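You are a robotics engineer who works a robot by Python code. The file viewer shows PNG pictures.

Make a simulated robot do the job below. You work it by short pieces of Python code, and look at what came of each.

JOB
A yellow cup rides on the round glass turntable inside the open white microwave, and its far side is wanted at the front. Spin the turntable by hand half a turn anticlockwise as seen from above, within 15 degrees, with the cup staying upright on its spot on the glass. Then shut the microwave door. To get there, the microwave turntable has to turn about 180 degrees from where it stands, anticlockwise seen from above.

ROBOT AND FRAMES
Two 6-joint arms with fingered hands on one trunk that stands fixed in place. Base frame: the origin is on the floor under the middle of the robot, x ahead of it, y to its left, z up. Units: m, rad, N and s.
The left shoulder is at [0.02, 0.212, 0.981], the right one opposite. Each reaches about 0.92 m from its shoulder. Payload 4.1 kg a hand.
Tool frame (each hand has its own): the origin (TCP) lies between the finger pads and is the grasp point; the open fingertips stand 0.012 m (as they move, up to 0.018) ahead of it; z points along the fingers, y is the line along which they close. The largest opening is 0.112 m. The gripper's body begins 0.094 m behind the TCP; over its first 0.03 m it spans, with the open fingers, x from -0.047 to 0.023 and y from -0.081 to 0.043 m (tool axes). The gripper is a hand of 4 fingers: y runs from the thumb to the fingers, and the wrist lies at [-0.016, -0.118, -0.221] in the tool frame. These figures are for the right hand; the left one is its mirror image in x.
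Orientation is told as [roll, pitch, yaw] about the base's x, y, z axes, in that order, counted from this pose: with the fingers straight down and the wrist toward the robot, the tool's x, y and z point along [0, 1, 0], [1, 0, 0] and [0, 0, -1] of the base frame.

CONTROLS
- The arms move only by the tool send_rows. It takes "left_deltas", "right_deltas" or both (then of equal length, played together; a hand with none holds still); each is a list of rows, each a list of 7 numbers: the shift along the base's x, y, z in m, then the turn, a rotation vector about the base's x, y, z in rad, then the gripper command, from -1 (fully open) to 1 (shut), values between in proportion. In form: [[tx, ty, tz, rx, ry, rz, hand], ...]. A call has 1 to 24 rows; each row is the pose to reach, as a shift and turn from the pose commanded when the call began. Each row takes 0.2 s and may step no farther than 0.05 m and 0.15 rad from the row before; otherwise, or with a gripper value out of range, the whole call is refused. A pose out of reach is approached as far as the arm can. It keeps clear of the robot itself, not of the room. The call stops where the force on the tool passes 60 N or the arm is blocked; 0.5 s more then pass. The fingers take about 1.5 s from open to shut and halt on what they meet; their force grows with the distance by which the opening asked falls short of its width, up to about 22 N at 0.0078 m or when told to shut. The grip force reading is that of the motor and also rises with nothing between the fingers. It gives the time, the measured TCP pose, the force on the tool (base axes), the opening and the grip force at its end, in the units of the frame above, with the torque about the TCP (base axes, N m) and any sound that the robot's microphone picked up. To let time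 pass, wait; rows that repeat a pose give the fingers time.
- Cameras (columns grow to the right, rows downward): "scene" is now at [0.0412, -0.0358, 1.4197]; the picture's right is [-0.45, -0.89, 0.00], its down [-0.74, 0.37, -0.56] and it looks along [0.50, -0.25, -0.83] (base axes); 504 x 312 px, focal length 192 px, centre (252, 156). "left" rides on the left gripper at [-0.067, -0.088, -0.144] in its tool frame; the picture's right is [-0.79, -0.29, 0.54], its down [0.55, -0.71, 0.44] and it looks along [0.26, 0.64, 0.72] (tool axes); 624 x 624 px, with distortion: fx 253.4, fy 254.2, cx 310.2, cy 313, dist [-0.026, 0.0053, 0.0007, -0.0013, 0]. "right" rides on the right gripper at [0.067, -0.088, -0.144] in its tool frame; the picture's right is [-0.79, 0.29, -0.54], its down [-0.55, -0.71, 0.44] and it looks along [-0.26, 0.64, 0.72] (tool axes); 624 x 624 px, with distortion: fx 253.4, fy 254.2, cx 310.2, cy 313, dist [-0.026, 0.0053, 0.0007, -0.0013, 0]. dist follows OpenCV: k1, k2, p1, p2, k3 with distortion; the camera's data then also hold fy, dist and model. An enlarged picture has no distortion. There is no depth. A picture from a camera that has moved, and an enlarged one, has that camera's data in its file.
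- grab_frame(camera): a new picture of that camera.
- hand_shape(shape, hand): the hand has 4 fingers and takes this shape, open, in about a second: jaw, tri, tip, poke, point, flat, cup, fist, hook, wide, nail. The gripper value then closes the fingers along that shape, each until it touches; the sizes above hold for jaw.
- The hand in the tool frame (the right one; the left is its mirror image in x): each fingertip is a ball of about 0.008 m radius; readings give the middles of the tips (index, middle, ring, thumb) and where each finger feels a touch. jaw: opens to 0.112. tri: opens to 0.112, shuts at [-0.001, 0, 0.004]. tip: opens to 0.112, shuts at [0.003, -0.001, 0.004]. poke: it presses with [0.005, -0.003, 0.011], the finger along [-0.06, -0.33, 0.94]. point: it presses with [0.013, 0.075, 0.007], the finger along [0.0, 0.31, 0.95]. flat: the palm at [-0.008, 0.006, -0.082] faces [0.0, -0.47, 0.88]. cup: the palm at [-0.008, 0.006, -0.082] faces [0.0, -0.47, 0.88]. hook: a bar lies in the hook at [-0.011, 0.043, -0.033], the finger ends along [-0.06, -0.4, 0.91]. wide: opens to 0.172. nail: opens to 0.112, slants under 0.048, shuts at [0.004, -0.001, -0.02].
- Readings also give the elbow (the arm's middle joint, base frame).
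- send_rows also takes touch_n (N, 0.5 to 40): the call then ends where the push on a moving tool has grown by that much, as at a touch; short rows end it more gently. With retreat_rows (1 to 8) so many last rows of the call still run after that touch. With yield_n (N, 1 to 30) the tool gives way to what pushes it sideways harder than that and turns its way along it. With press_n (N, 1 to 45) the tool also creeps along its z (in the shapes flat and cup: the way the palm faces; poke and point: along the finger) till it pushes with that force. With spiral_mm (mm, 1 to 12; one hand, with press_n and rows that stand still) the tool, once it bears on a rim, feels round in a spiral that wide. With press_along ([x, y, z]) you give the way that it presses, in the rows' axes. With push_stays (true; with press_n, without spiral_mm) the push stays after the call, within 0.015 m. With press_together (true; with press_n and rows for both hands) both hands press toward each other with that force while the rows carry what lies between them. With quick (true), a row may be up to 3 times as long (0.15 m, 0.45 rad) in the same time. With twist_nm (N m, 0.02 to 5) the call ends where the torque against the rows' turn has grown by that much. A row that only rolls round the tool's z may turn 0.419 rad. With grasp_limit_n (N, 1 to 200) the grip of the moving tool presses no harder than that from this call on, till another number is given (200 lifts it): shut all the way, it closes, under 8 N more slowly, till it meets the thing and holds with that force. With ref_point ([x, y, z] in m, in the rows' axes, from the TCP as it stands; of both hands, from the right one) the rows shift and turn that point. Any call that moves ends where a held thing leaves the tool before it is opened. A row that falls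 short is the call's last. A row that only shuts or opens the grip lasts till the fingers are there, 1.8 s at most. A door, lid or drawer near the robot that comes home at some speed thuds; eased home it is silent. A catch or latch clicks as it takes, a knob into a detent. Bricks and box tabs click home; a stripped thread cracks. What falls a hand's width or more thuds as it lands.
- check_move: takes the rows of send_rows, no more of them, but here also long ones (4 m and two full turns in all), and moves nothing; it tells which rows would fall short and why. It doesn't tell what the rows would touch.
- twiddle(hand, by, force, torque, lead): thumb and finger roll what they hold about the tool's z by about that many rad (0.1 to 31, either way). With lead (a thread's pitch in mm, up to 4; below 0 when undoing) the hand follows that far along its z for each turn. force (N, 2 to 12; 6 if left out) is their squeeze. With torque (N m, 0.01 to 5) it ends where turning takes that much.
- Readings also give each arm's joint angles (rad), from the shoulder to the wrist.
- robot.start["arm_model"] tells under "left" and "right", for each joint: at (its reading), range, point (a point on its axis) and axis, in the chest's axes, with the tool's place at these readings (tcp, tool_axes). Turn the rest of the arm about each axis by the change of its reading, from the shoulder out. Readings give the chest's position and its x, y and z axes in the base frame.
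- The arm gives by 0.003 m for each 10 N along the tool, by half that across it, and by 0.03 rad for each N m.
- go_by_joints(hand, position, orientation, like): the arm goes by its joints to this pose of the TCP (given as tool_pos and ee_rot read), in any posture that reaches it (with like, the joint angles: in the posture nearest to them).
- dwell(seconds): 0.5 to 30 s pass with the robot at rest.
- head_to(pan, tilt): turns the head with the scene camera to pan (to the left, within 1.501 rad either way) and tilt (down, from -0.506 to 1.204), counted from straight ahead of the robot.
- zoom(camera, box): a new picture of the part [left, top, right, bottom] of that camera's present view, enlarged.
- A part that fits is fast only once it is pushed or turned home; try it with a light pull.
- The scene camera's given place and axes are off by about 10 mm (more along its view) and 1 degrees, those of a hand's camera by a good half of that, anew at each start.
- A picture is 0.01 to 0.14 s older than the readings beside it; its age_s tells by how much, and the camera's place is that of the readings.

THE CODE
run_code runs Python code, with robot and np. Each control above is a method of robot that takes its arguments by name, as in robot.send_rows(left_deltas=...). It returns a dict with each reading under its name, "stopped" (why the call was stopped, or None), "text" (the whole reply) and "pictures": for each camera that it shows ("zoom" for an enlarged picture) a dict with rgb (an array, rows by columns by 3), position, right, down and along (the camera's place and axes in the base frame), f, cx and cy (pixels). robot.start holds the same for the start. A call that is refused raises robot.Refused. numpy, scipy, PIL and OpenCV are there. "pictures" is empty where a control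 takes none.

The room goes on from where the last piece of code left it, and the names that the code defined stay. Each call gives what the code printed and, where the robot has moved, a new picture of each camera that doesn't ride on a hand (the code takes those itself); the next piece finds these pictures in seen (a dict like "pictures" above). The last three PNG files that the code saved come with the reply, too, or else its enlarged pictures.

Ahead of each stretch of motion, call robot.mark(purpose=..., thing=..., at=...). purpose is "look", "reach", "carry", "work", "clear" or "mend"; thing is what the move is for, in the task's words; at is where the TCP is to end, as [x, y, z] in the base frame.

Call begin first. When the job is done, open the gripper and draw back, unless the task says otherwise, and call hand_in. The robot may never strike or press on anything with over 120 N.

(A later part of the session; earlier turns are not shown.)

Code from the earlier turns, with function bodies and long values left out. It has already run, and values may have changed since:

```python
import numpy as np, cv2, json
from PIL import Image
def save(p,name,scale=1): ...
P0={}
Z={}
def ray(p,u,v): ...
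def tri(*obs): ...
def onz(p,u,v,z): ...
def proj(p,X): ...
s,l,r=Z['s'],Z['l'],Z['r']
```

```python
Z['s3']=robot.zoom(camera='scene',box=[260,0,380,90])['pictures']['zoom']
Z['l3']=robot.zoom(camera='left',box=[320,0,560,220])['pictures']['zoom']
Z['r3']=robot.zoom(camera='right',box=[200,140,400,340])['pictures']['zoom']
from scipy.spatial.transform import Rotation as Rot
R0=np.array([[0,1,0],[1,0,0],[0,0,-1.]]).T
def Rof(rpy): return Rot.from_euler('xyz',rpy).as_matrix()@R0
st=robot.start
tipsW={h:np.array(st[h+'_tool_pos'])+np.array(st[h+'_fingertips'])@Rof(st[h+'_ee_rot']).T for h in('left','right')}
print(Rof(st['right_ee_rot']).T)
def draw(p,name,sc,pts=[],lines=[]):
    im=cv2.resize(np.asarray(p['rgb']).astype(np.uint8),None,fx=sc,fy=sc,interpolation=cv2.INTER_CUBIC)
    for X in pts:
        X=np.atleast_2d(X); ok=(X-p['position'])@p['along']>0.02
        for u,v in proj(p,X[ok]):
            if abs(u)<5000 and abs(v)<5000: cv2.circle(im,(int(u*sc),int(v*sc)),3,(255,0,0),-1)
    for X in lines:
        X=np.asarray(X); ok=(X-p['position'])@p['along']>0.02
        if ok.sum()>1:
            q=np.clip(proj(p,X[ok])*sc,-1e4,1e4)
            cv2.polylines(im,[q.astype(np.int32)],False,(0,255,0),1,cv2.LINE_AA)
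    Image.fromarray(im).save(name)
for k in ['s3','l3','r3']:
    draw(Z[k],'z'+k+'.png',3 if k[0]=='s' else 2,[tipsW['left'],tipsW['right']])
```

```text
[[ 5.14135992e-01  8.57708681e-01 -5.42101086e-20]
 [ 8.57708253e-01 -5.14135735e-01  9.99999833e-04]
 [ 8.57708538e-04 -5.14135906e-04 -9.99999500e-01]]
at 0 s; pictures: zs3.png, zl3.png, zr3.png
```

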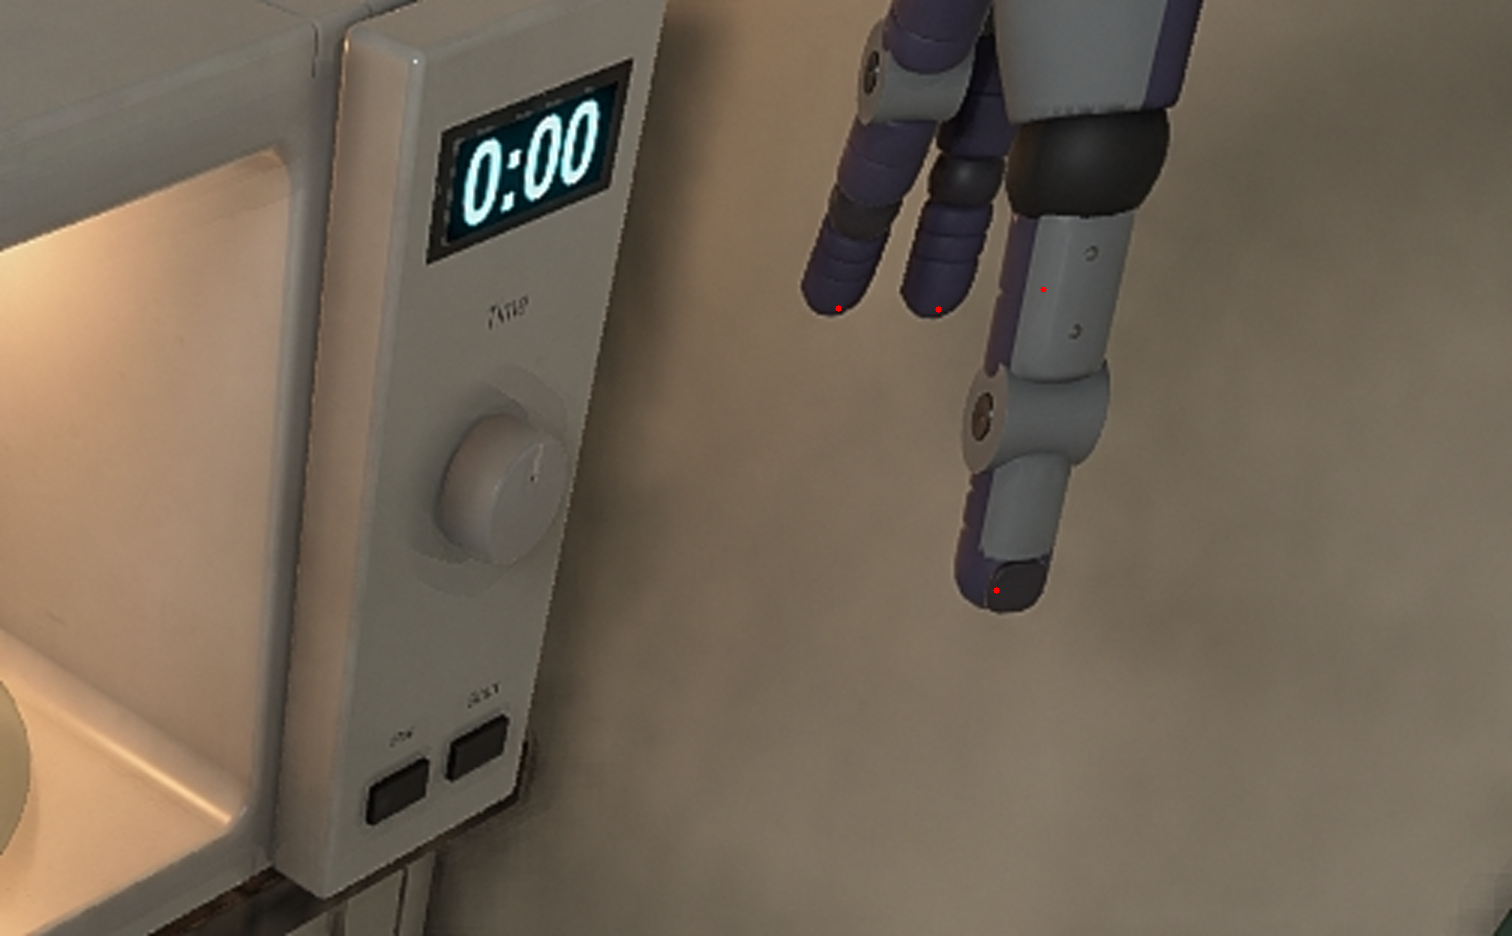

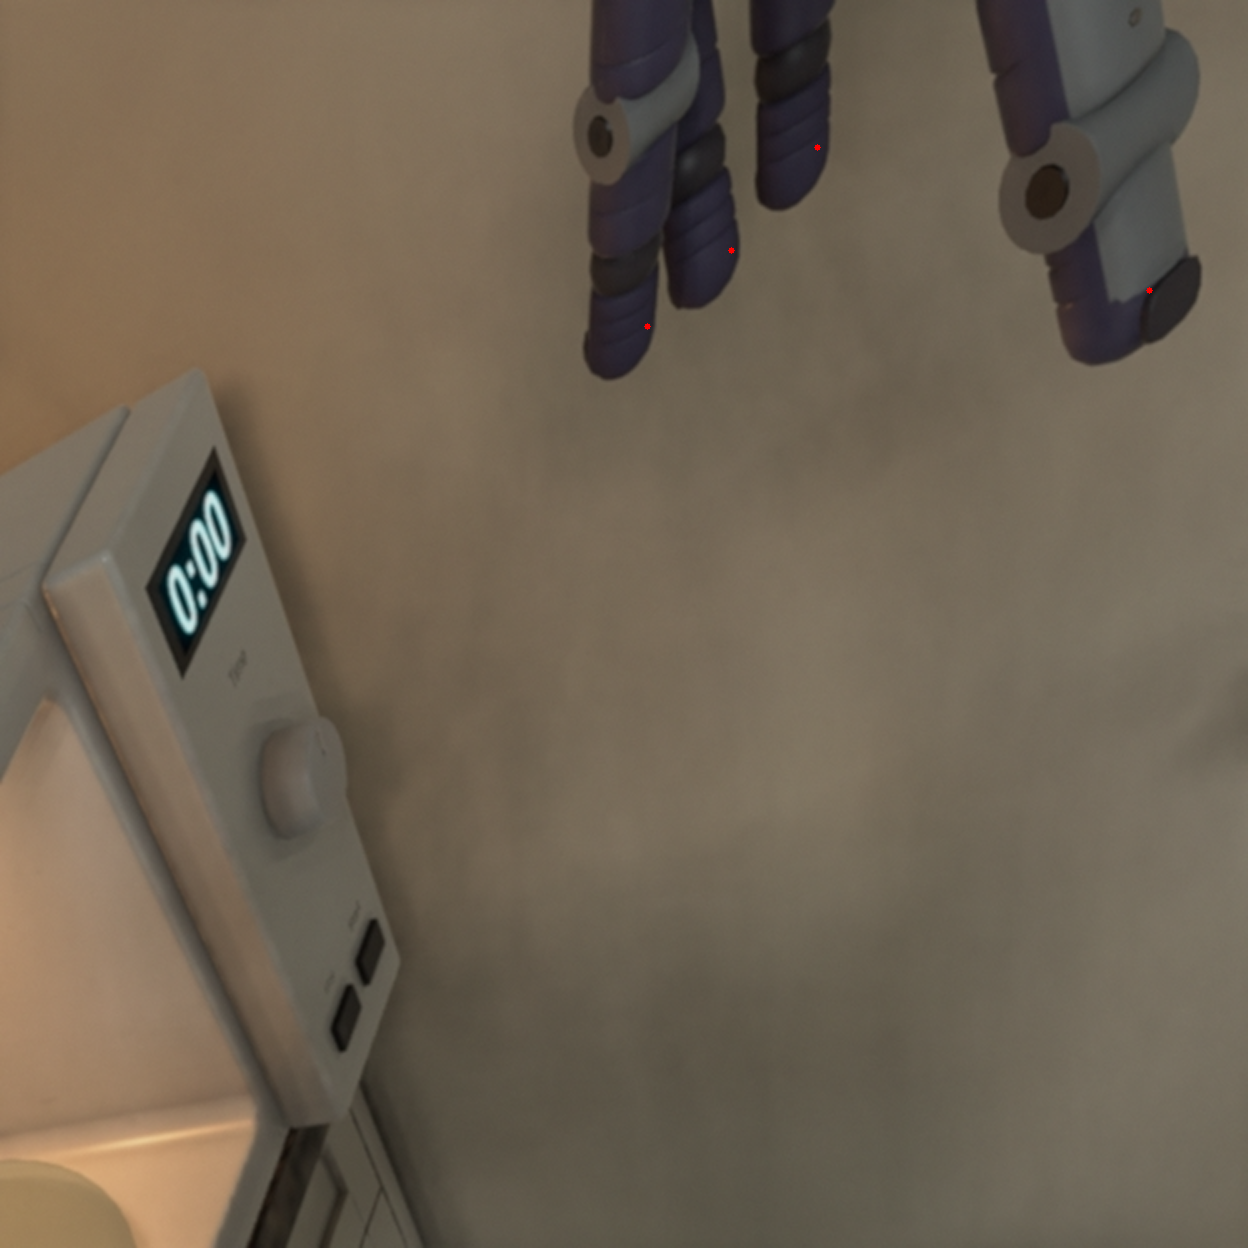

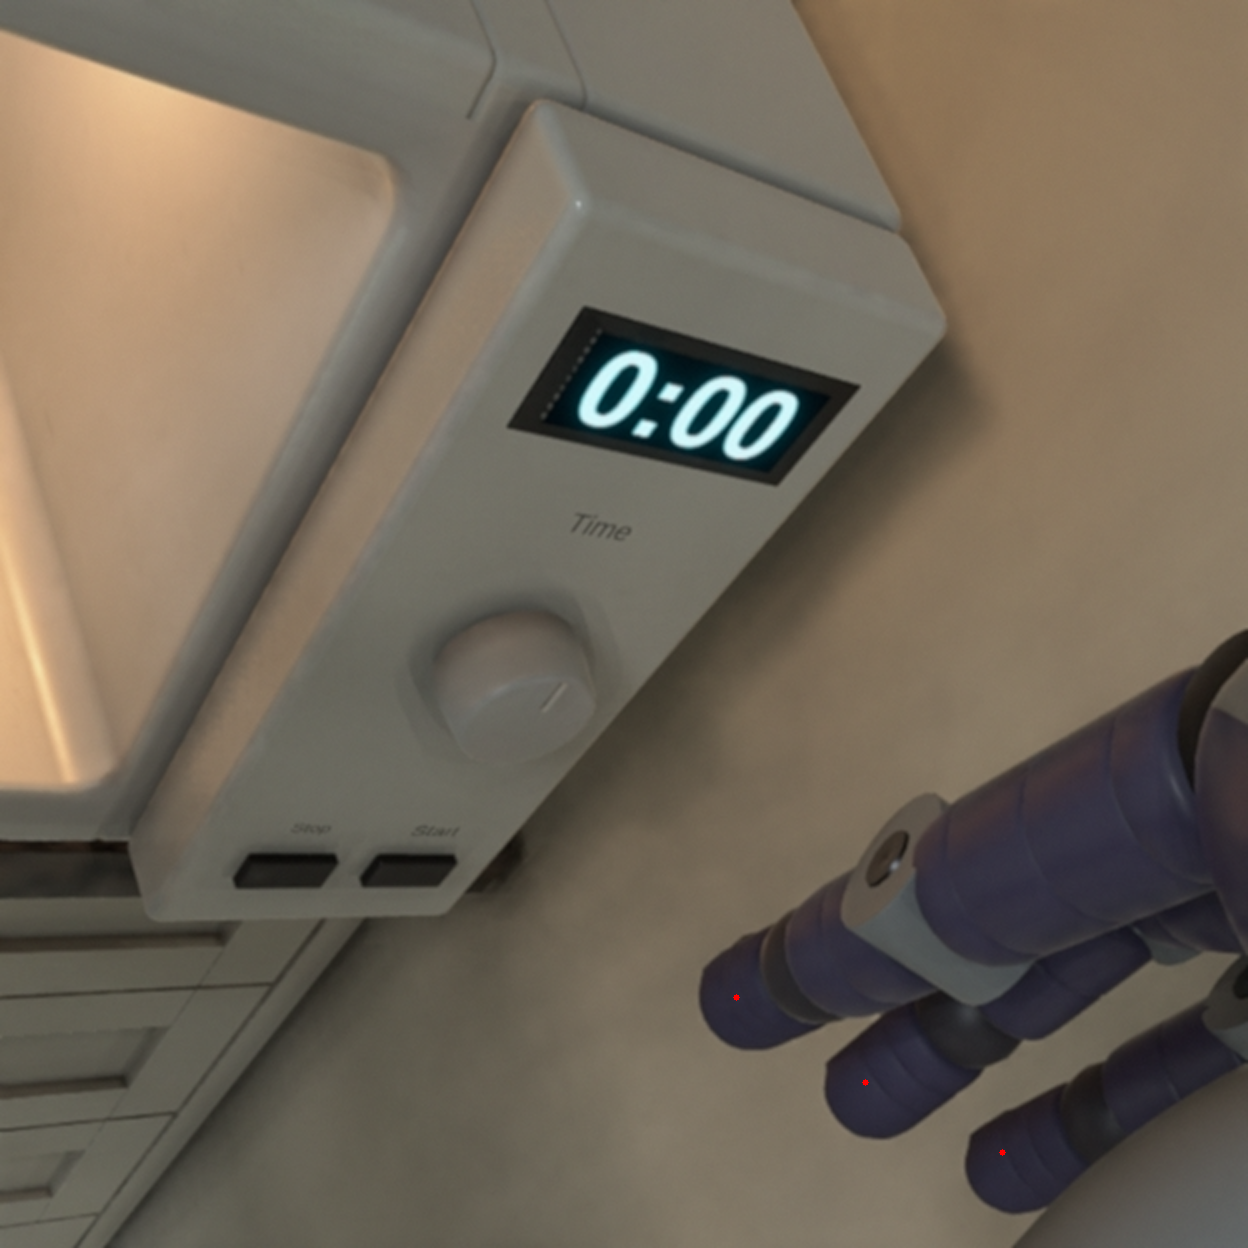

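```python
from scipy.optimize import least_squares
def corr(p,c):  # c: rotvec (camera axes), shift (camera axes)
    B=np.c_[p['right'],p['down'],p['along']]
    B2=B@Rot.from_rotvec(c[:3]).as_matrix()
    q=dict(p);q['right'],q['down'],q['along']=B2.T;q['position']=np.array(p['position'])+B@c[3:];return q
def mw(o,psi,u,v,z): return np.array([o[0]+u*np.cos(psi)-v*np.sin(psi),o[1]+u*np.sin(psi)+v*np.cos(psi),z])
names=dict(cx=.745,cy=-.215,psi=.26,zr=.965,R=.16,up=-.2,dl=-.21,dr=-.29,dt=1.17,db=1.135,pl=-.19,pr=-.31,pt=1.19,pb=.915,b1=-.22,b2=-.27,bz=.955,
  uf=-.165,cr=-.17,ct=1.166,cb=.945,zh=.955)
keys=list(names)
S={'s':3,'s2':3,'s3':3,'l':1,'l2':2,'l3':2,'r':2,'r2':2,'r3':2}
OB=[('dTL','s3',442,130),('dTR','s3',633,58),('dBR','s3',610,189),('dBL','s3',426,265),('pTL','s3',415,62),('b1','s3',399,793),('b2','s3',479,749),('pBL','s3',326,897),('pBR','s3',517,790),
('dTL','l3',146,588),('dTR','l3',214,447),('dBR','l3',246,539),('dBL','l3',182,679),('pTL','l3',106,556),('b1','l3',347,1019),('b2','l3',371,952),('pBR','l3',400,964),('pTR','l3',199,369),
('dTL','r3',584,305),('dTR','r3',861,386),('dBR','r3',778,486),('dBL','r3',507,427),('pTL','r3',578,205),('b1','r3',286,873),('b2','r3',410,873),('pBR','r3',446,913),('pBL','r3',155,919),('pTR','r3',946,322),
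('hub','r2',530,570),('hub','s',541,650),
('R0','s3',832,289),('R1','s3',932,289),('R3','s3',1000,580),('R0','l3',615,347),('R1','l3',703,272),('R2','l3',791,172),('R3','l3',1120,315),('R0','r3',752,995),('R1','r3',880,1083),('R2','r3',1018,1158),
('L0','s2',487,168),('L1','s2',424,170),('L2','s2',357,158),('L3','s2',292,432),('L0','l2',155,461),('L1','l2',86,508),('L2','l2',12,548)]
RIM={'r2':[(0,132),(100,129),(200,136),(300,150),(700,287),(800,342),(900,417),(1000,515),(1060,610),(1088,700),(1075,790),(1040,845),(980,888),(900,931),(800,958),(700,969),(600,967),(500,958),(400,943),(300,920),(200,891),(100,854),(0,806)],
's':[(500,467),(580,463),(660,473),(740,503),(800,547),(835,595),(843,635),(830,685),(790,735),(740,772),(680,802)],
'l':[(173,502),(200,476),(240,452),(290,439),(330,451),(350,478),(355,505),(350,535),(338,566)]}
# lines: top edge of the opening, bottom edge, right edge
LN=[('top','r',0,272),('top','r',400,403),('top','r',850,553),('top','s',272,409),('top','s',700,256),('top','s',1020,126),('top','l',300,218),('top','l',165,490),
('bot','r2',0,1025),('bot','r2',600,1037),('bot','r2',1150,1052),('bot','s',710,836),('bot','s',990,686),('bot','l',412,432),('bot','l',358,566),
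('rt','r3',385,240),('rt','r3',130,730),('rt','s3',288,200),('rt','s3',247,780),('rt','l',325,228),('rt','l',408,400)]
def model(x):
    g=dict(zip(keys,x));o=(g['cx'],g['cy']);W=lambda u,v,z:mw(o,g['psi'],u,v,z)
    P={'dTL':W(g['up'],g['dl'],g['dt']),'dTR':W(g['up'],g['dr'],g['dt']),'dBL':W(g['up'],g['dl'],g['db']),'dBR':W(g['up'],g['dr'],g['db']),
    'pTL':W(g['up']+.001,g['pl'],g['pt']),'pTR':W(g['up']+.001,g['pr'],g['pt']),'pBL':W(g['up']+.001,g['pl'],g['pb']),'pBR':W(g['up']+.001,g['pr'],g['pb']),
    'b1':W(g['up']-.003,g['b1'],g['bz']),'b2':W(g['up']-.003,g['b2'],g['bz']),'hub':W(0,0,g['zh'])}
    for i in range(4): P['R%d'%i]=tipsW['right'][i];P['L%d'%i]=tipsW['left'][i]
    L={'top':(W(g['uf'],0,g['ct']),W(g['uf'],1,g['ct'])),'bot':(W(g['uf'],0,g['cb']),W(g['uf'],1,g['cb'])),'rt':(W(g['uf'],g['cr'],0),W(g['uf'],g['cr'],1))}
    return g,W,P,L
n=len(keys)
def cams(x): return {'s':x[n:n+6],'l':x[n+6:n+12],'r':x[n+12:n+18]}
def res(x):
    g,W,P,L=model(x);C=cams(x);Q={k:corr(Z[k],C[k[0]]) for k in S};out=[]
    for nm,k,u,v in OB:
        e=(proj(Q[k],P[nm])[0]-np.array([u,v])/S[k])/Q[k]['f']
        sig=0.002
        if nm[0] in 'RL': sig=0.0025/np.linalg.norm(P[nm]-Q[k]['position'])
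        if nm[0]=='p' or nm=='hub': sig=.004
        out+=list(e/sig)
    for k,pts in RIM.items():
        for u,v in pts:
            X=onz(Q[k],u/S[k],v/S[k],g['zr']);out.append((np.hypot(X[0]-g['cx'],X[1]-g['cy'])-g['R'])/.002)
    for nm,k,u,v in LN:
        o,d=ray(Q[k],u/S[k],v/S[k]);a,b=L[nm];nn=np.cross(d,b-a);out.append(nn@(a-o)/np.linalg.norm(nn)/.002)
    for k,c in C.items():
        f=1 if k=='s' else .6
        out+=list(c[:3]/(.012*f))+list(c[3:]/(.007*f))
    return np.array(out)
x0=np.r_[[names[k] for k in keys],np.zeros(18)]
sol=least_squares(res,x0,loss='soft_l1');g,W,P,L=model(sol.x);C=cams(sol.x)
cov=np.linalg.inv(sol.jac.T@sol.jac)
print({k:(round(v,4),round(float(np.sqrt(cov[i,i])),4)) for i,(k,v) in enumerate(g.items())});print({k:v.round(4) for k,v in C.items()});print(np.sqrt(np.mean(sol.fun**2)))
Q={k:corr(Z[k],C[k[0]]) for k in Z}
th=np.linspace(0,2*np.pi,100)
rim=np.array([W(g['R']*np.cos(t),g['R']*np.sin(t),g['zr']) for t in th])
op=np.array([W(g['uf'],v,z) for v,z in[(g['cr'],g['cb']),(g['cr'],g['ct']),(-g['cr'],g['ct']),(-g['cr'],g['cb']),(g['cr'],g['cb'])]])
for k in['s','r','l2']: draw(Q[k],'o'+k+'.png',3 if k=='s' else 2,[np.array(list(P.values()))],[rim,op])
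```

```text
{'cx': (np.float64(0.7442), 0.0069), 'cy': (np.float64(-0.2143), 0.0028), 'psi': (np.float64(0.2387), 0.0076), 'zr': (np.float64(0.9658), 0.0051), 'R': (np.float64(0.1497), 0.0021), 'up': (np.float64(-0.1943), 0.0044), 'dl': (np.float64(-0.1944), 0.0028), 'dr': (np.float64(-0.2774), 0.0032), 'dt': (np.float64(1.1784), 0.0022), 'db': (np.float64(1.1445), 0.0025), 'pl': (np.float64(-0.1813), 0.0029), 'pr': (np.float64(-0.2888), 0.0035), 'pt': (np.float64(1.1982), 0.0021), 'pb': (np.float64(0.9289), 0.0048), 'b1': (np.float64(-0.2133), 0.0028), 'b2': (np.float64(-0.2576), 0.0031), 'bz': (np.float64(0.9619), 0.0043), 'uf': (np.float64(-0.162), 0.0048), 'cr': (np.float64(-0.167), 0.0037), 'ct': (np.float64(1.1748), 0.003), 'cb': (np.float64(0.9529), 0.0057), 'zh': (np.float64(0.956), 0.0054)}
{'s': array([ 0.0057, -0.0142,  0.0013,  0.0114, -0.0001,  0.0104]), 'l': array([ 0.005 ,  0.0074, -0.0023,  0.0046, -0.0014,  0.0014]), 'r': array([ 0.0087,  0.007 , -0.0145, -0.0031,  0.0017,  0.0017])}
0.5322032336171746
at 0 s; pictures: os.png, or.png, ol2.png
```

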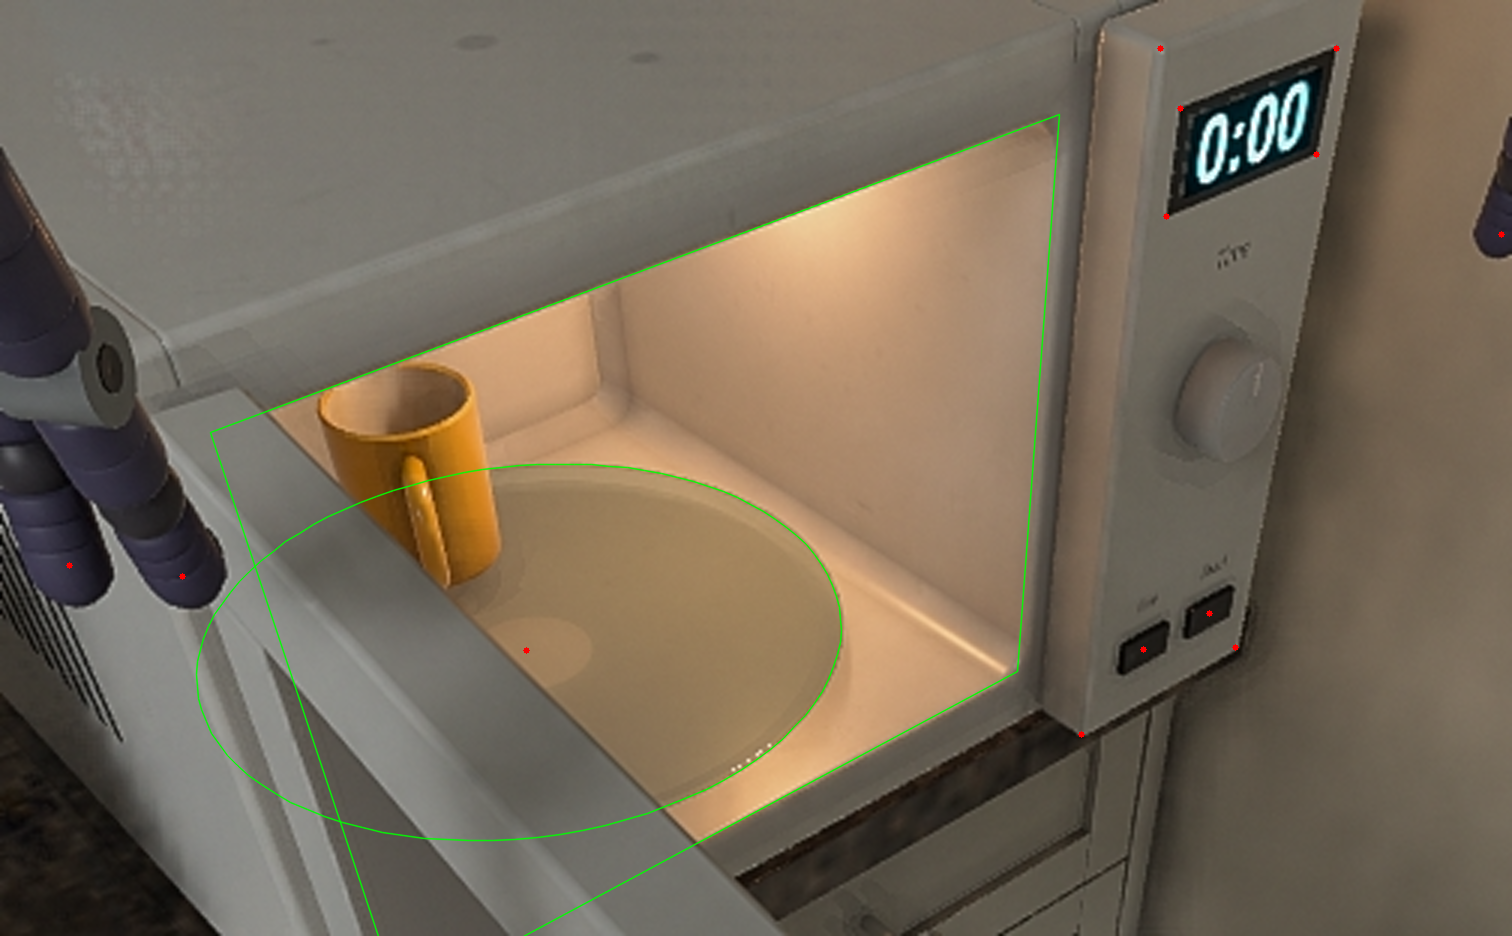

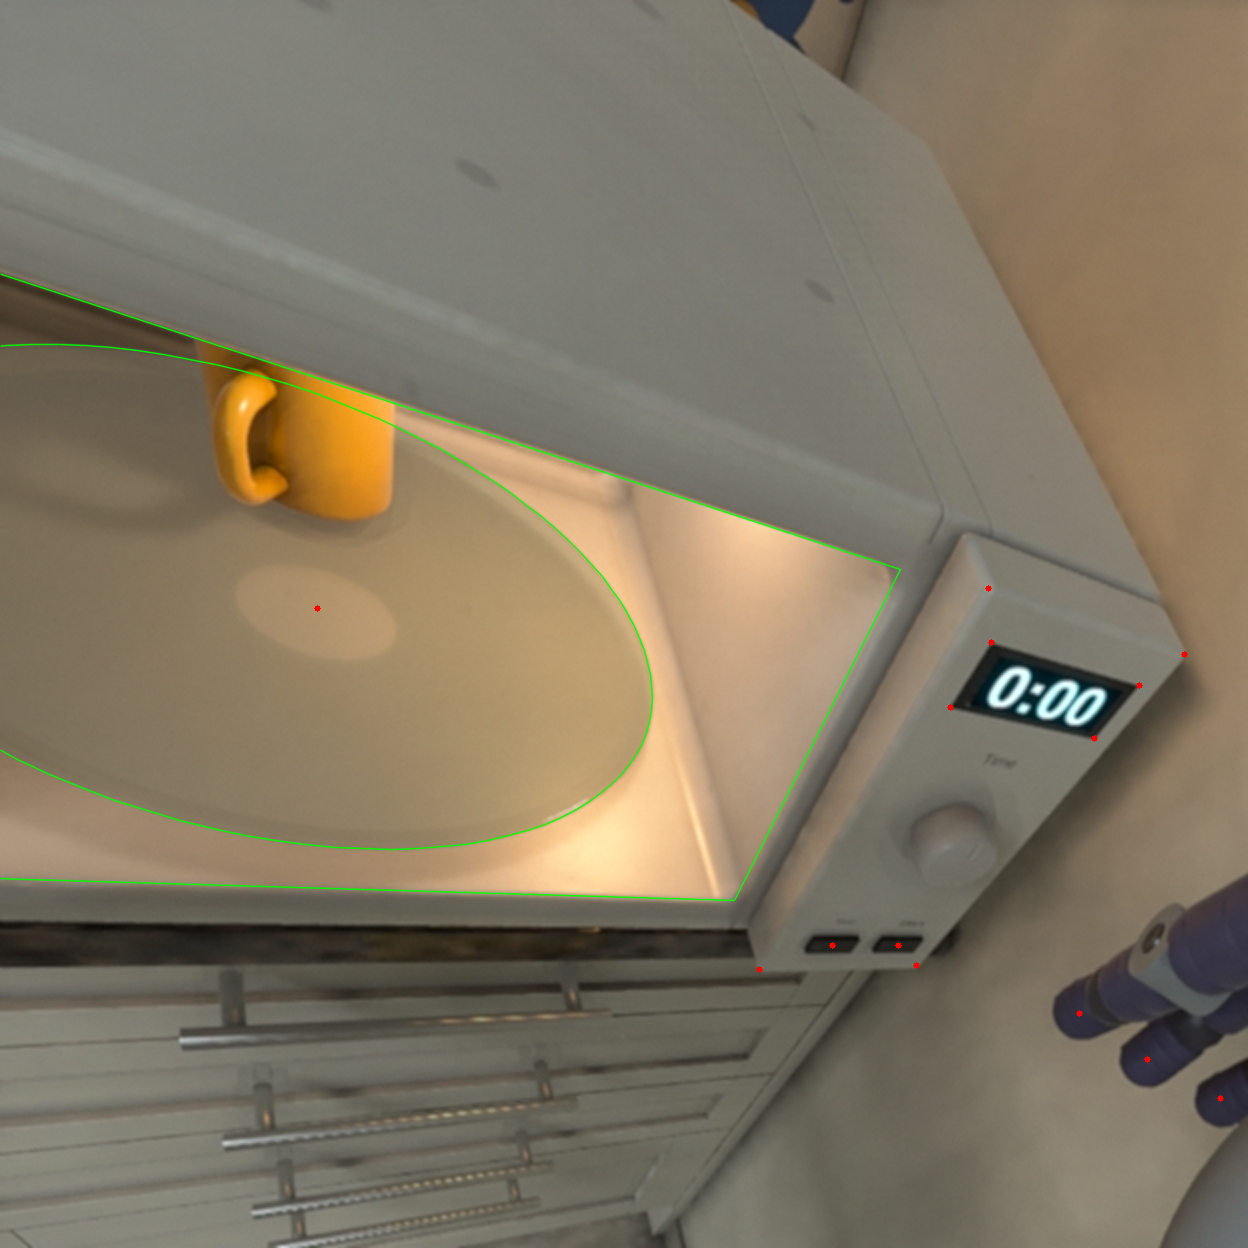

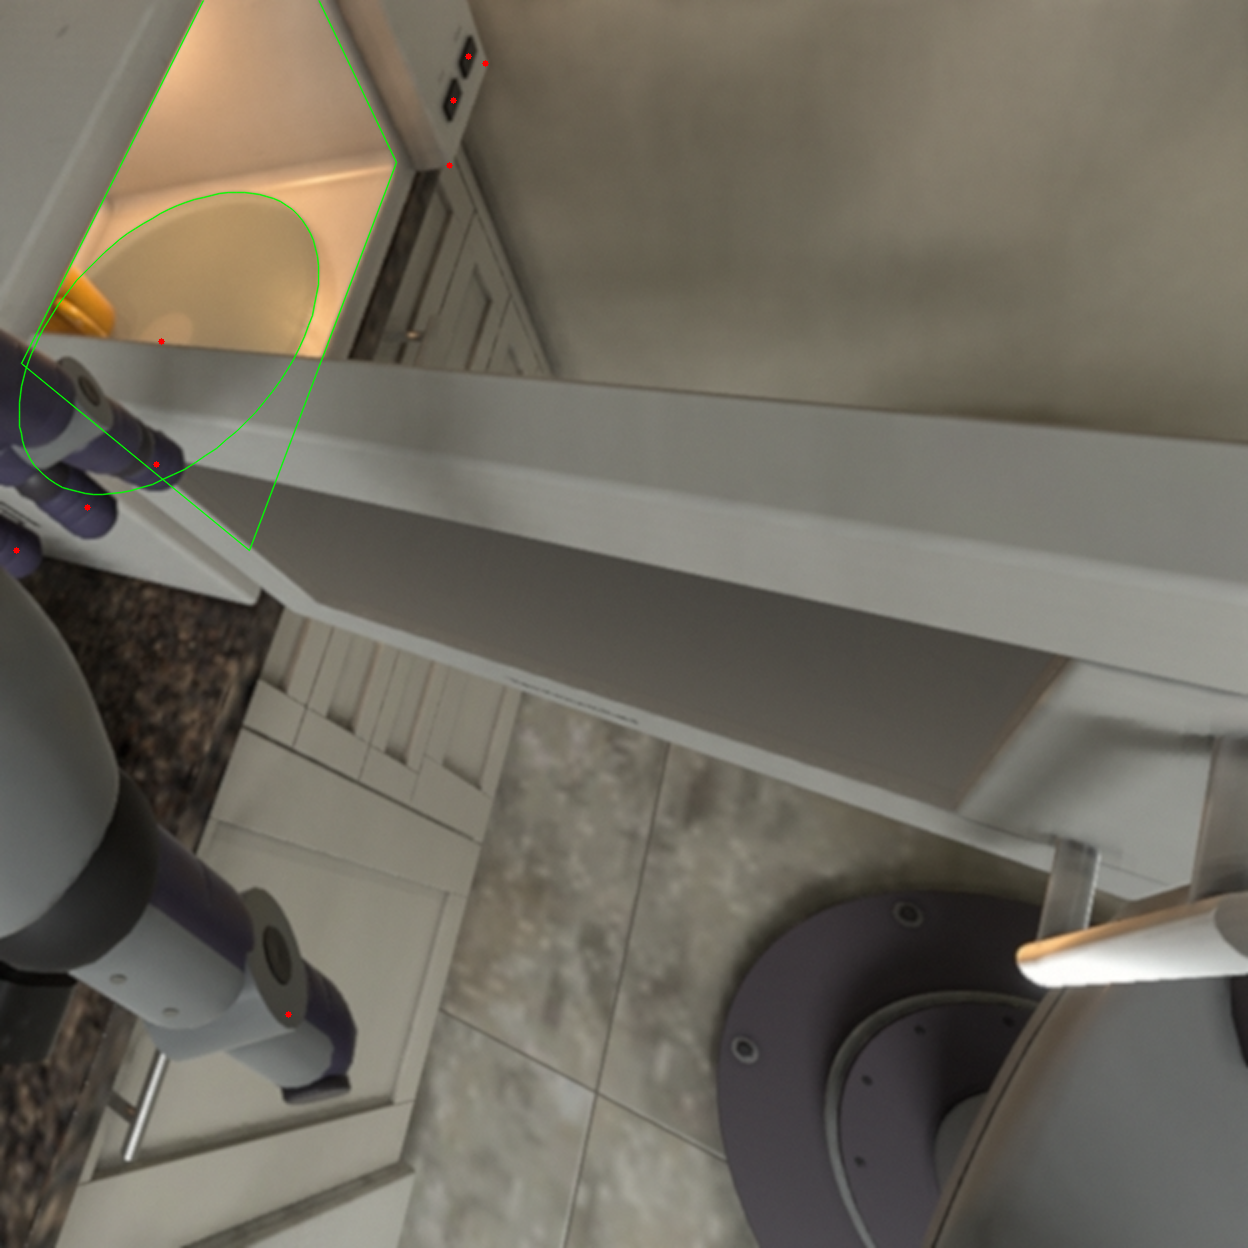

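```python
def toM(X):
    X=np.asarray(X,float);d=X[...,:2]-[g['cx'],g['cy']];c,s_=np.cos(g['psi']),np.sin(g['psi'])
    return np.stack([d[...,0]*c+d[...,1]*s_,-d[...,0]*s_+d[...,1]*c,X[...,2]],-1)
np.set_printoptions(precision=4,suppress=True)
def T(*o):
    X,e=tri(*[(Q[k],u/S[k],v/S[k]) for k,u,v in o]);return X,toM(X),e
def OZ(k,u,v,z): X=onz(Q[k],u/S[k],v/S[k],z);return X,toM(X)
print('door hinge inner top',T(('s2',521,73),('l2',36,334)))
print('window TR',T(('s2',859,601),('l2',1072,656)))
print('window BL',T(('s2',616,465),('l2',318,604)))
print('handle top',T(('s2',808,724),('l2',1250,928)))
print('handle bot',T(('s2',828,895),('l2',1035,965)))
print('body BL',T(('s2',586,452),('l2',256,603)))
for nm,u,v in[('hinge inner',521,73),('hinge outer',474,90),('free inner',1038,597),('free outer',969,645)]: print(nm,OZ('s2',u,v,1.199))
print('free bottom outer',OZ('s2',925,911,.929),OZ('s2',962,886,.929))
for u,v in[(36,334),(620,386),(1247,441),(620,485),(1247,585)]: print('l2 top edges',OZ('l2',u,v,1.199))
print('cup base',[OZ('r2',u,v,.962)[1] for u,v in[(470,397),(520,414),(580,422),(630,413),(650,392)]])
print('cup handle top',T(('s',414,458),('r2',425,178)))
print('cup handle bottom',T(('s',441,585),('r2',415,392)))
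for z in (1.04,1.05,1.06): print('cup rim',z,[OZ('s',u,v,z)[1][:2] for u,v in[(318,408),(474,390),(400,439),(405,364)]])
QP={k:corr(P0[k],C[k[0]]) for k in P0}
for nm,o in {'green1':[('scene',1098/3,355/3),('right',510/1.5,777/1.5)],'green2':[('scene',1184/3,407/3),('right',562/1.5,733/1.5)],'green3':[('scene',1285/3,281/3),('right',628/1.5,784/1.5)],'green4':[('scene',1190/3,240/3),('right',585/1.5,680/1.5)],'green5':[('scene',1098/3,355/3),('right',486/1.5,709/1.5)],'green6':[('scene',1184/3,407/3),('right',510/1.5,777/1.5)]}.items():
    X,e=tri(*[(QP[k],u,v) for k,u,v in o]);print(nm,X,toM(X),e)
print('wall foot',[toM(onz(QP['right'],u/1.5,v/1.5,0)) for u,v in[(292,548),(368,875)]])
print('shoulders',toM([.02,-.212,.98]),toM([.02,.212,.98]),toM([0,0,1]))
print('hands',toM(st['left_tool_pos']),toM(st['right_tool_pos']))
```

```text
door hinge inner top (array([ 0.5105, -0.0984,  1.2003]), array([-0.1997,  0.1678,  1.2003]), [0.0008, 0.0008])
window TR (array([ 0.1958, -0.1212,  1.1555]), array([-0.5109,  0.2201,  1.1555]), [0.0003, 0.0003])
window BL (array([ 0.4569, -0.077 ,  0.9907]), array([-0.2467,  0.2013,  0.9907]), [0.0005, 0.0005])
handle top (array([ 0.1629, -0.0862,  1.1523]), array([-0.5346,  0.2619,  1.1523]), [0.001, 0.001])
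handle bot (array([ 0.1617, -0.0854,  0.9699]), array([-0.5356,  0.2629,  0.9699]), [0.0001, 0.0001])
body BL (array([ 0.5335, -0.0646,  0.9354]), array([-0.1694,  0.1952,  0.9354]), [0.0011, 0.0011])
hinge inner (array([ 0.5145, -0.0994,  1.199 ]), array([-0.1961,  0.1659,  1.199 ]))
hinge outer (array([ 0.5089, -0.0757,  1.199 ]), array([-0.1959,  0.1902,  1.199 ]))
free inner (array([ 0.1479, -0.1551,  1.199 ]), array([-0.5654,  0.1985,  1.199 ]))
free outer (array([ 0.143 , -0.1296,  1.199 ]), array([-0.5642,  0.2244,  1.199 ]))
free bottom outer (array([ 0.1428, -0.1306,  0.929 ]), array([-0.5646,  0.2235,  0.929 ])) (array([ 0.1454, -0.1543,  0.929 ]), array([-0.5677,  0.1998,  0.929 ]))
l2 top edges (array([ 0.5118, -0.0981,  1.199 ]), array([-0.1984,  0.1679,  1.199 ]))
l2 top edges (array([ 0.2848, -0.1338,  1.199 ]), array([-0.4274,  0.1868,  1.199 ]))
l2 top edges (array([ 0.191 , -0.1487,  1.199 ]), array([-0.5221,  0.1945,  1.199 ]))
l2 top edges (array([ 0.2736, -0.1097,  1.199 ]), array([-0.4326,  0.2129,  1.199 ]))
l2 top edges (array([ 0.1849, -0.124 ,  1.199 ]), array([-0.5222,  0.22  ,  1.199 ]))
cup base [array([0.0602, 0.0089, 0.962 ]), array([ 0.0582, -0.0023,  0.962 ]), array([ 0.0613, -0.0166,  0.962 ]), array([ 0.0713, -0.0298,  0.962 ]), array([ 0.0838, -0.036 ,  0.962 ])]
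cup handle top (array([ 0.786 , -0.1909,  1.0336]), array([0.0461, 0.0128, 1.0336]), [0.0004, 0.0004])
cup handle bottom (array([ 0.7696, -0.1868,  0.9827]), array([0.0311, 0.0207, 0.9827]), [0.0005, 0.0005])
cup rim 1.04 [array([0.1002, 0.0284]), array([ 0.067 , -0.0337]), array([0.0518, 0.0145]), array([ 0.1092, -0.0226])]
cup rim 1.05 [array([0.0801, 0.0364]), array([ 0.0479, -0.024 ]), array([0.033 , 0.0229]), array([ 0.0889, -0.0132])]
cup rim 1.06 [array([0.0601, 0.0445]), array([ 0.0287, -0.0143]), array([0.0143, 0.0314]), array([ 0.0687, -0.0038])]
green1 [ 0.2368 -0.5035  1.0534] [-0.5614 -0.1611  1.0534] [0.0239, 0.0239]
green2 [ 0.2105 -0.7056  0.9073] [-0.6348 -0.3512  0.9073] [0.0264, 0.0264]
green3 [ 0.2039 -0.6089  1.1029] [-0.6183 -0.2557  1.1029] [0.0001, 0.0001]
green4 [ 0.2808 -0.5918  1.1001] [-0.5396 -0.2573  1.1001] [0.0001, 0.0001]
green5 [ 0.2686 -0.5526  0.9922] [-0.5421 -0.2163  0.9922] [0.0087, 0.0087]
green6 [ 0.1936 -0.6029  0.9588] [-0.6269 -0.2474  0.9588] [0.0004, 0.0004]
wall foot [array([-0.1124, -0.3428,  0.    ]), array([-1.0496, -0.3431,  0.    ])]
shoulders [-0.7032  0.1734  0.98  ] [-0.6029  0.5854  0.98  ] [-0.6725  0.3841  1.    ]
hands [-0.3666  0.29    1.2388] [-0.4199 -0.1006  1.2095]
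at 0 s; pictures: none, as the robot has not moved
```

```python
AM=st['arm_model'];CH=np.array(st['chest position'])
def fk(h,q):
    m=AM[h];R=np.eye(3);t=np.zeros(3);pts=[]
    for i in range(7):
        p=np.array(m['point'][i]);a=np.array(m['axis'][i]);pts.append(R@p+t+CH)
        if np.linalg.norm(a)>0:
            Ri=Rot.from_rotvec(a/np.linalg.norm(a)*(q[i]-m['at'][i])).as_matrix()
            t=R@(p-Ri@p)+t;R=R@Ri
    return R@np.array(m['tcp'])+t+CH,R@np.array(m['tool_axes']).T,np.array(pts)
IDX=[0,1,3,4,5,6]
def ik(h,p,R,q0):
    rg=np.array(AM[h]['range'])[IDX]
    def f(x):
        q=np.zeros(7);q[IDX]=x;a,b,_=fk(h,q);return np.r_[a-p,.3*Rot.from_matrix(b@R.T).as_rotvec(),1e-4*(x-np.array(q0)[IDX])]
    s_=least_squares(f,np.clip(np.array(q0)[IDX],rg[:,0]+1e-4,rg[:,1]-1e-4),bounds=(rg[:,0],rg[:,1]))
    q=np.zeros(7);q[IDX]=s_.x;return q,np.linalg.norm(s_.fun[:6])
def RM(pitch,yaw,roll=0):  # pitch: fingers this far below level; yaw from the microwave's inward axis; roll about the level heading
    return Rot.from_euler('z',g['psi']+np.radians(yaw)).as_matrix()@Rot.from_euler('x',np.radians(roll)).as_matrix()@Rot.from_euler('y',-np.radians(90-pitch)).as_matrix()@R0
print(RM(60,0).T)
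TIP=np.array([.005,-.003,.011])
qR=np.array(st['right_joint angles']);qL=np.array(st['left_joint angles'])
for pitch in(55,65,75):
  for roll in (0,):
    q=qR.copy()
    for a,yaw in[(130,20),(155,14),(180,8),(205,2),(228,-4)]:
        R=RM(pitch,yaw,roll);tip=W(.12*np.cos(np.radians(a)),.12*np.sin(np.radians(a)),.962);p=tip-R@TIP
        q,e=ik('right',p,R,q);_,_,pts=fk('right',q)
        print(pitch,a,q.round(2),round(e,4),'elb',toM(pts[3]).round(3),'wr',toM(pts[5]).round(3),'cam',toM(p+R@[.067,-.088,-.144]).round(3))
```

```text
[[-0.2364  0.9716  0.    ]
 [ 0.8415  0.2048  0.5   ]
 [ 0.4858  0.1182 -0.866 ]]
55 130 [-0.02  0.52  0.    1.98 -0.8  -0.55  0.17] 0.0 elb [-0.515  0.025  1.267] wr [-0.284 -0.006  1.086] cam [-0.247  0.096  1.04 ]
55 155 [ 0.03  0.44  0.    2.08 -0.67 -0.57  0.07] 0.0 elb [-0.543  0.017  1.279] wr [-0.324 -0.025  1.086] cam [-0.278  0.073  1.04 ]
55 180 [ 0.1   0.42  0.    2.08 -0.62 -0.56  0.04] 0.0 elb [-0.556  0.006  1.28 ] wr [-0.342 -0.053  1.086] cam [-0.286  0.039  1.04 ]
55 205 [ 0.14  0.44  0.    1.98 -0.56 -0.52  0.02] 0.0 elb [-0.55  -0.003  1.272] wr [-0.335 -0.08   1.086] cam [-0.269  0.006  1.04 ]
55 228 [ 0.14  0.51  0.    1.82 -0.43 -0.44 -0.04] 0.0 elb [-0.529 -0.006  1.258] wr [-0.309 -0.095  1.086] cam [-0.234 -0.016  1.04 ]
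65 130 [-0.05  0.52  0.    1.89 -1.05 -0.31  0.45] 0.0 elb [-0.517  0.031  1.27 ] wr [-0.26   0.002  1.124] cam [-0.232  0.101  1.067]
65 155 [-0.01  0.43  0.    1.98 -0.82 -0.3   0.26] 0.0 elb [-0.545  0.024  1.284] wr [-0.3   -0.019  1.124] cam [-0.262  0.076  1.067]
65 180 [ 0.05  0.41  0.    1.97 -0.74 -0.28  0.2 ] 0.0 elb [-0.557  0.014  1.284] wr [-0.318 -0.05   1.124] cam [-0.27   0.042  1.067]
65 205 [ 0.1   0.44  0.    1.88 -0.69 -0.24  0.19] 0.0 elb [-0.549  0.004  1.275] wr [-0.31  -0.079  1.124] cam [-0.253  0.006  1.067]
65 228 [ 0.11  0.52  0.    1.7  -0.51 -0.14  0.07] 0.0 elb [-0.525  0.001  1.26 ] wr [-0.284 -0.097  1.124] cam [-0.218 -0.017  1.067]
75 130 [ 0.02  0.55  0.    1.74 -2.07 -0.25  1.42] 0.0 elb [-0.51   0.017  1.258] wr [-0.231  0.013  1.157] cam [-0.213  0.108  1.09 ]
75 155 [ 0.04  0.45  0.    1.89 -1.69 -0.17  1.09] 0.0 elb [-0.541  0.014  1.276] wr [-0.27  -0.012  1.157] cam [-0.242  0.081  1.09 ]
75 180 [ 0.11  0.42  0.    1.9  -1.6  -0.14  1.02] 0.0 elb [-0.554  0.004  1.278] wr [-0.287 -0.045  1.157] cam [-0.25   0.044  1.09 ]
75 205 [ 0.19  0.46  0.    1.79 -1.84 -0.14  1.27] 0.0 elb [-0.548 -0.012  1.265] wr [-0.279 -0.078  1.157] cam [-0.233  0.007  1.09 ]
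75 228 [ 0.27  0.56  0.    1.55 -2.44 -0.19  1.9 ] 0.0 elb [-0.528 -0.031  1.239] wr [-0.253 -0.099  1.157] cam [-0.198 -0.019  1.09 ]
at 0 s; pictures: none, as the robot has not moved
```

```python
import itertools
def box(lo,hi,n=4): return np.array(list(itertools.product(*[np.linspace(a,b,n) for a,b in zip(lo,hi)])))
HAND=np.vstack([box([-.052,-.061,-.142],[.026,.045,-.06]),box([-.045,-.03,-.06],[.026,.045,-.013]),[TIP],box([.047,-.108,-.174],[.087,-.068,-.134],3)])
def dbox(X,lo,hi): return np.linalg.norm(np.maximum(0,np.maximum(np.array(lo)-X,X-np.array(hi))),axis=1)
def clear(h,q,cupang=None,hand=HAND):
    p,R,pts=fk(h,q);H=hand*([1,1,1] if h=='right' else [-1,1,1])
    X=toM(p+H@R.T);rad=np.zeros(len(X))
    arm=np.vstack([np.linspace(pts[1],pts[3],8),np.linspace(pts[3],pts[5],8),np.linspace(pts[5],pts[6],3)])
    X=np.vstack([X,toM(arm)]);rad=np.r_[rad,np.full(8,.06),np.full(8,.05),np.full(3,.045)]
    B={'top':([-.165,-.29,1.172],[.2,.2,1.2]),'right':([-.165,-.29,.92],[.2,-.167,1.2]),'panel':([-.215,-.29,.92],[-.16,-.178,1.2]),'left':([-.165,.167,.92],[.2,.2,1.2]),'floor':([-.19,-.33,.8],[.2,.5,.953]),'wall':([-2,-1,0],[1,-.325,3]),'green':([-.65,-.35,.93],[-.52,-.24,1.45])}
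    o={k:float((dbox(X,*b)-rad).min()) for k,b in B.items()}
    Y=X-[-.196,.166,0];a=np.radians(5);Y=np.c_[Y[:,0]*np.cos(a)-Y[:,1]*np.sin(a),Y[:,0]*np.sin(a)+Y[:,1]*np.cos(a),Y[:,2]]
    o['door']=float((dbox(Y,[-.372,0,.929],[.03,.03,1.2])-rad).min())
    if cupang is not None:
        c=.093*np.array([np.cos(np.radians(cupang)),np.sin(np.radians(cupang))])
        o['cup']=float((np.hypot(np.maximum(0,np.linalg.norm(X[:,:2]-c,axis=1)-.037),np.maximum(0,X[:,2]-1.045))-rad).min())
    return {k:round(v,3) for k,v in o.items()}
def rows_from(poses,p0,Rc,grip=-1):
    out=[];prev=np.zeros(3)
    for p,R in poses: out.append([*map(float,p-p0),*map(float,Rot.from_matrix(R@Rc.T).as_rotvec()),grip])
    return out
def steps(poses,p0,Rc):
    ps=[(p0,Rc)]+list(poses);return np.array([[np.linalg.norm(b[0]-a[0]),Rot.from_matrix(b[1]@a[1].T).magnitude()] for a,b in zip(ps,ps[1:])])
Rpre=RM(55,20);ppre=W(-.20,.05,1.03)
qpre,e=ik('right',ppre,Rpre,[0,.4,0,2.2,-.8,-.6,.2]);print(qpre,e)
p0=np.array(st['right_tool_pos']);Rc=Rof(st['right_ee_rot'])
off=p0-fk('right',qR)[0];print(off)
N=16;poses=[]
for i in range(1,N+1):
    t=i/N;s_=.5*t+.5*(3*t*t-2*t**3);q=qR+(qpre-qR)*s_;p,R,pts=fk('right',q);poses.append((p+off*(1-s_),R))
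    print(i,toM(p).round(3),q.round(2),clear('right',q))
print(steps(poses,p0,Rc).max(0))
rows=rows_from(poses,p0,Rc)
print(robot.check_move(right_deltas=rows)['text'])
```

```text
[ 0.1303  0.1724  0.      2.281  -1.0694 -0.5915  0.3538] 5.222296698127061e-08
[-0.0001 -0.0017  0.0012]
1 [-0.404 -0.1    1.203] [-0.23 -0.21  0.    1.73 -0.8   1.19  0.76] {'top': 0.189, 'right': 0.198, 'panel': 0.155, 'left': 0.31, 'floor': 0.311, 'wall': 0.158, 'green': 0.13, 'door': 0.079}
2 [-0.385 -0.101  1.196] [-0.21 -0.19  0.    1.76 -0.81  1.1   0.74] {'top': 0.17, 'right': 0.18, 'panel': 0.139, 'left': 0.296, 'floor': 0.296, 'wall': 0.159, 'green': 0.143, 'door': 0.079}
3 [-0.363 -0.1    1.187] [-0.19 -0.17  0.    1.79 -0.82  1.    0.72] {'top': 0.148, 'right': 0.16, 'panel': 0.122, 'left': 0.28, 'floor': 0.279, 'wall': 0.161, 'green': 0.153, 'door': 0.079}
4 [-0.34  -0.098  1.176] [-0.17 -0.14  0.    1.83 -0.84  0.88  0.69] {'top': 0.124, 'right': 0.142, 'panel': 0.105, 'left': 0.263, 'floor': 0.259, 'wall': 0.166, 'green': 0.161, 'door': 0.079}
5 [-0.315 -0.094  1.164] [-0.14 -0.11  0.    1.87 -0.86  0.75  0.66] {'top': 0.101, 'right': 0.125, 'panel': 0.086, 'left': 0.246, 'floor': 0.235, 'wall': 0.172, 'green': 0.169, 'door': 0.079}
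6 [-0.292 -0.087  1.149] [-0.11 -0.09  0.    1.91 -0.88  0.62  0.63] {'top': 0.078, 'right': 0.106, 'panel': 0.065, 'left': 0.23, 'floor': 0.21, 'wall': 0.182, 'green': 0.173, 'door': 0.079}
7 [-0.269 -0.078  1.134] [-0.09 -0.06  0.    1.95 -0.91  0.48  0.6 ] {'top': 0.06, 'right': 0.086, 'panel': 0.055, 'left': 0.217, 'floor': 0.186, 'wall': 0.194, 'green': 0.174, 'door': 0.079}
8 [-0.249 -0.066  1.117] [-0.06 -0.02  0.    2.   -0.93  0.33  0.57] {'top': 0.047, 'right': 0.075, 'panel': 0.062, 'left': 0.206, 'floor': 0.163, 'wall': 0.208, 'green': 0.175, 'door': 0.079}
9 [-0.233 -0.052  1.101] [-0.03  0.01  0.    2.04 -0.95  0.19  0.53] {'top': 0.04, 'right': 0.077, 'panel': 0.077, 'left': 0.194, 'floor': 0.142, 'wall': 0.224, 'green': 0.175, 'door': 0.079}
10 [-0.219 -0.036  1.085] [ 0.    0.04  0.    2.08 -0.97  0.05  0.5 ] {'top': 0.037, 'right': 0.089, 'panel': 0.095, 'left': 0.176, 'floor': 0.123, 'wall': 0.238, 'green': 0.175, 'door': 0.079}
11 [-0.21  -0.019  1.07 ] [ 0.03  0.07  0.    2.13 -0.99 -0.09  0.47] {'top': 0.036, 'right': 0.105, 'panel': 0.11, 'left': 0.156, 'floor': 0.107, 'wall': 0.236, 'green': 0.175, 'door': 0.079}
12 [-0.204 -0.002  1.057] [ 0.05  0.09  0.    2.17 -1.01 -0.22  0.44] {'top': 0.033, 'right': 0.12, 'panel': 0.123, 'left': 0.137, 'floor': 0.094, 'wall': 0.235, 'green': 0.174, 'door': 0.079}
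13 [-0.2    0.014  1.047] [ 0.08  0.12  0.    2.2  -1.03 -0.33  0.41] {'top': 0.037, 'right': 0.136, 'panel': 0.134, 'left': 0.12, 'floor': 0.083, 'wall': 0.234, 'green': 0.173, 'door': 0.078}
14 [-0.199  0.028  1.039] [ 0.1   0.14  0.    2.23 -1.05 -0.44  0.39] {'top': 0.042, 'right': 0.147, 'panel': 0.144, 'left': 0.105, 'floor': 0.076, 'wall': 0.233, 'green': 0.172, 'door': 0.077}
15 [-0.199  0.041  1.034] [ 0.12  0.16  0.    2.26 -1.06 -0.52  0.37] {'top': 0.046, 'right': 0.157, 'panel': 0.151, 'left': 0.093, 'floor': 0.07, 'wall': 0.233, 'green': 0.171, 'door': 0.076}
16 [-0.2   0.05  1.03] [ 0.13  0.17  0.    2.28 -1.07 -0.59  0.35] {'top': 0.05, 'right': 0.164, 'panel': 0.157, 'left': 0.084, 'floor': 0.067, 'wall': 0.233, 'green': 0.171, 'door': 0.076}
[0.0289 0.1037]
every row is in reach
right fingertips at the last pose, as now bent (base frame): [[0.577, -0.172, 1.062], [0.59, -0.191, 1.063], [0.601, -0.211, 1.066], [0.496, -0.241, 0.991]]
at 0 s; pictures: scene
```

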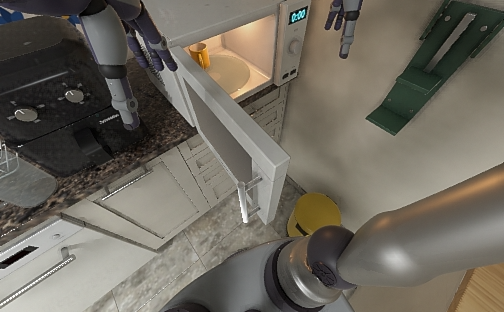

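```python
Rpre=RM(55,20);ppre=W(-.215,.043,1.02)
qpre,e=ik('right',ppre,Rpre,qpre)
N=14;poses=[];cl=[]
for i in range(1,N+1):
    t=i/N;s_=.5*t+.5*(3*t*t-2*t**3);q=qR+(qpre-qR)*s_;p,R,pts=fk('right',q);poses.append((p+off*(1-s_),R));cl.append(clear('right',q))
print({k:min(c[k] for c in cl) for k in cl[0]},steps(poses,p0,Rc).max(0))
def show(r,h='right'):
    print('t',r['time_s'],'stopped',r['stopped'])
    for k in r:
        if k.startswith(h) or 'sound' in k: print(' ',k,r[k])
    print('  M',toM(r[h+'_tool_pos']))
robot.mark(purpose='reach',thing='glass turntable',at=[float(x) for x in ppre])
r=robot.hand_shape(shape='poke',hand='right');show(r)
p1=np.array(r['right_tool_pos']);R1=Rof(r['right_ee_rot'])
r=robot.send_rows(right_deltas=rows_from(poses,p0,Rc));show(r);print(r['text'])
cmdR=(ppre.copy(),Rpre.copy())
A1=robot.grab_frame(camera='right')['pictures']['right']
draw(corr(A1,C['r']),'a1.png',2,[],[rim,op])
Z['sA']=robot.zoom(camera='scene',box=[160,0,320,140])['pictures']['zoom'];draw(corr(Z['sA'],C['s']),'a2.png',3,[],[rim,op])
```

```text
{'top': 0.045, 'right': 0.076, 'panel': 0.054, 'left': 0.095, 'floor': 0.061, 'wall': 0.157, 'green': 0.131, 'door': 0.077} [0.0326 0.1191]
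t 1.6 stopped None
  right_tool_pos [0.3599, -0.4113, 1.2095]
  right_ee_rot [-0.001, 0.0, -0.538]
  right_contact_force [-0.4, -0.1, -0.2]
  right_torque [0.0, 0.0, 0.03]
  right_width 0.0
  right_grip_force 0.2
  right_shape poke
  right_fingertips [[0.0057, 0.0056, 0.0045], [-0.0109, -0.0145, -0.0309], [-0.0289, -0.0186, -0.0364], [0.011, 0.0003, -0.0415]]
  right_joint angles [-0.243, -0.222, 0.0, 1.71, -0.785, 1.255, 0.777]
  right_elbow [-0.0269, -0.3509, 1.3245]
  M [-0.42   -0.1006  1.2095]
t 4.8 stopped None
  right_tool_pos [0.5263, -0.2225, 1.02]
  right_ee_rot [0.0, -0.608, 0.586]
  right_contact_force [0.4, -0.3, -0.3]
  right_torque [-0.03, 0.01, 0.0]
  right_width 0.0
  right_grip_force 0.0
  right_shape poke
  right_fingertips [[0.0068, 0.0004, 0.0037], [-0.0111, -0.0143, -0.034], [-0.0266, -0.022, -0.0451], [0.0067, -0.0033, -0.0445]]
  right_joint angles [0.168, 0.159, 0.0, 2.327, -1.075, -0.621, 0.325]
  right_elbow [0.111, -0.3503, 1.3156]
  right joints allow a turn about the tool's z of [0.524, -1.92]
  M [-0.2137  0.0435  1.02  ]
time_s: 4.8
left_tool_pos: [0.3195, -0.0191, 1.2388]
left_ee_rot: [0.001, -0.001, -0.542]
left_contact_force: [-0.2, -0.1, 0.1]
left_torque: [-0.02, 0.02, -0.01]
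left_width: 0.1118
left_grip_force: 0.0
left_shape: jaw
left_fingertips: [[-0.0122, 0.0628, 0.0038], [0.0109, 0.0645, 0.0035], [0.0337, 0.0635, -0.0001], [0.0001, -0.0635, 0.0023]]
left_joint angles: [-1.127, 0.126, 0.0, 1.564, -0.508, 1.227, 0.607]
left_elbow: [0.0554, 0.2665, 1.35]
right_tool_pos: [0.5263, -0.2225, 1.02]
right_ee_rot: [0.0, -0.608, 0.586]
right_contact_force: [0.4, -0.3, -0.3]
right_torque: [-0.03, 0.01, 0.0]
right_width: 0.0
right_grip_force: 0.0
right_shape: poke
right_fingertips: [[0.0068, 0.0004, 0.0037], [-0.0111, -0.0143, -0.034], [-0.0266, -0.022, -0.0451], [0.0067, -0.0033, -0.0445]]
right_joint angles: [0.168, 0.159, 0.0, 2.327, -1.075, -0.621, 0.325]
right_elbow: [0.111, -0.3503, 1.3156]
right joints allow a turn about the tool's z of: [0.524, -1.92]
chest position: [-0.0004, 0.0007, 0.9799]
chest axes: [[1.0, 0.0, 0.0], [0.0, 1.0, 0.0], [0.0, 0.0, 1.0]]
head pan, tilt: [-0.466, 0.976]
at 5 s; pictures: scene, a1.png, a2.png
```

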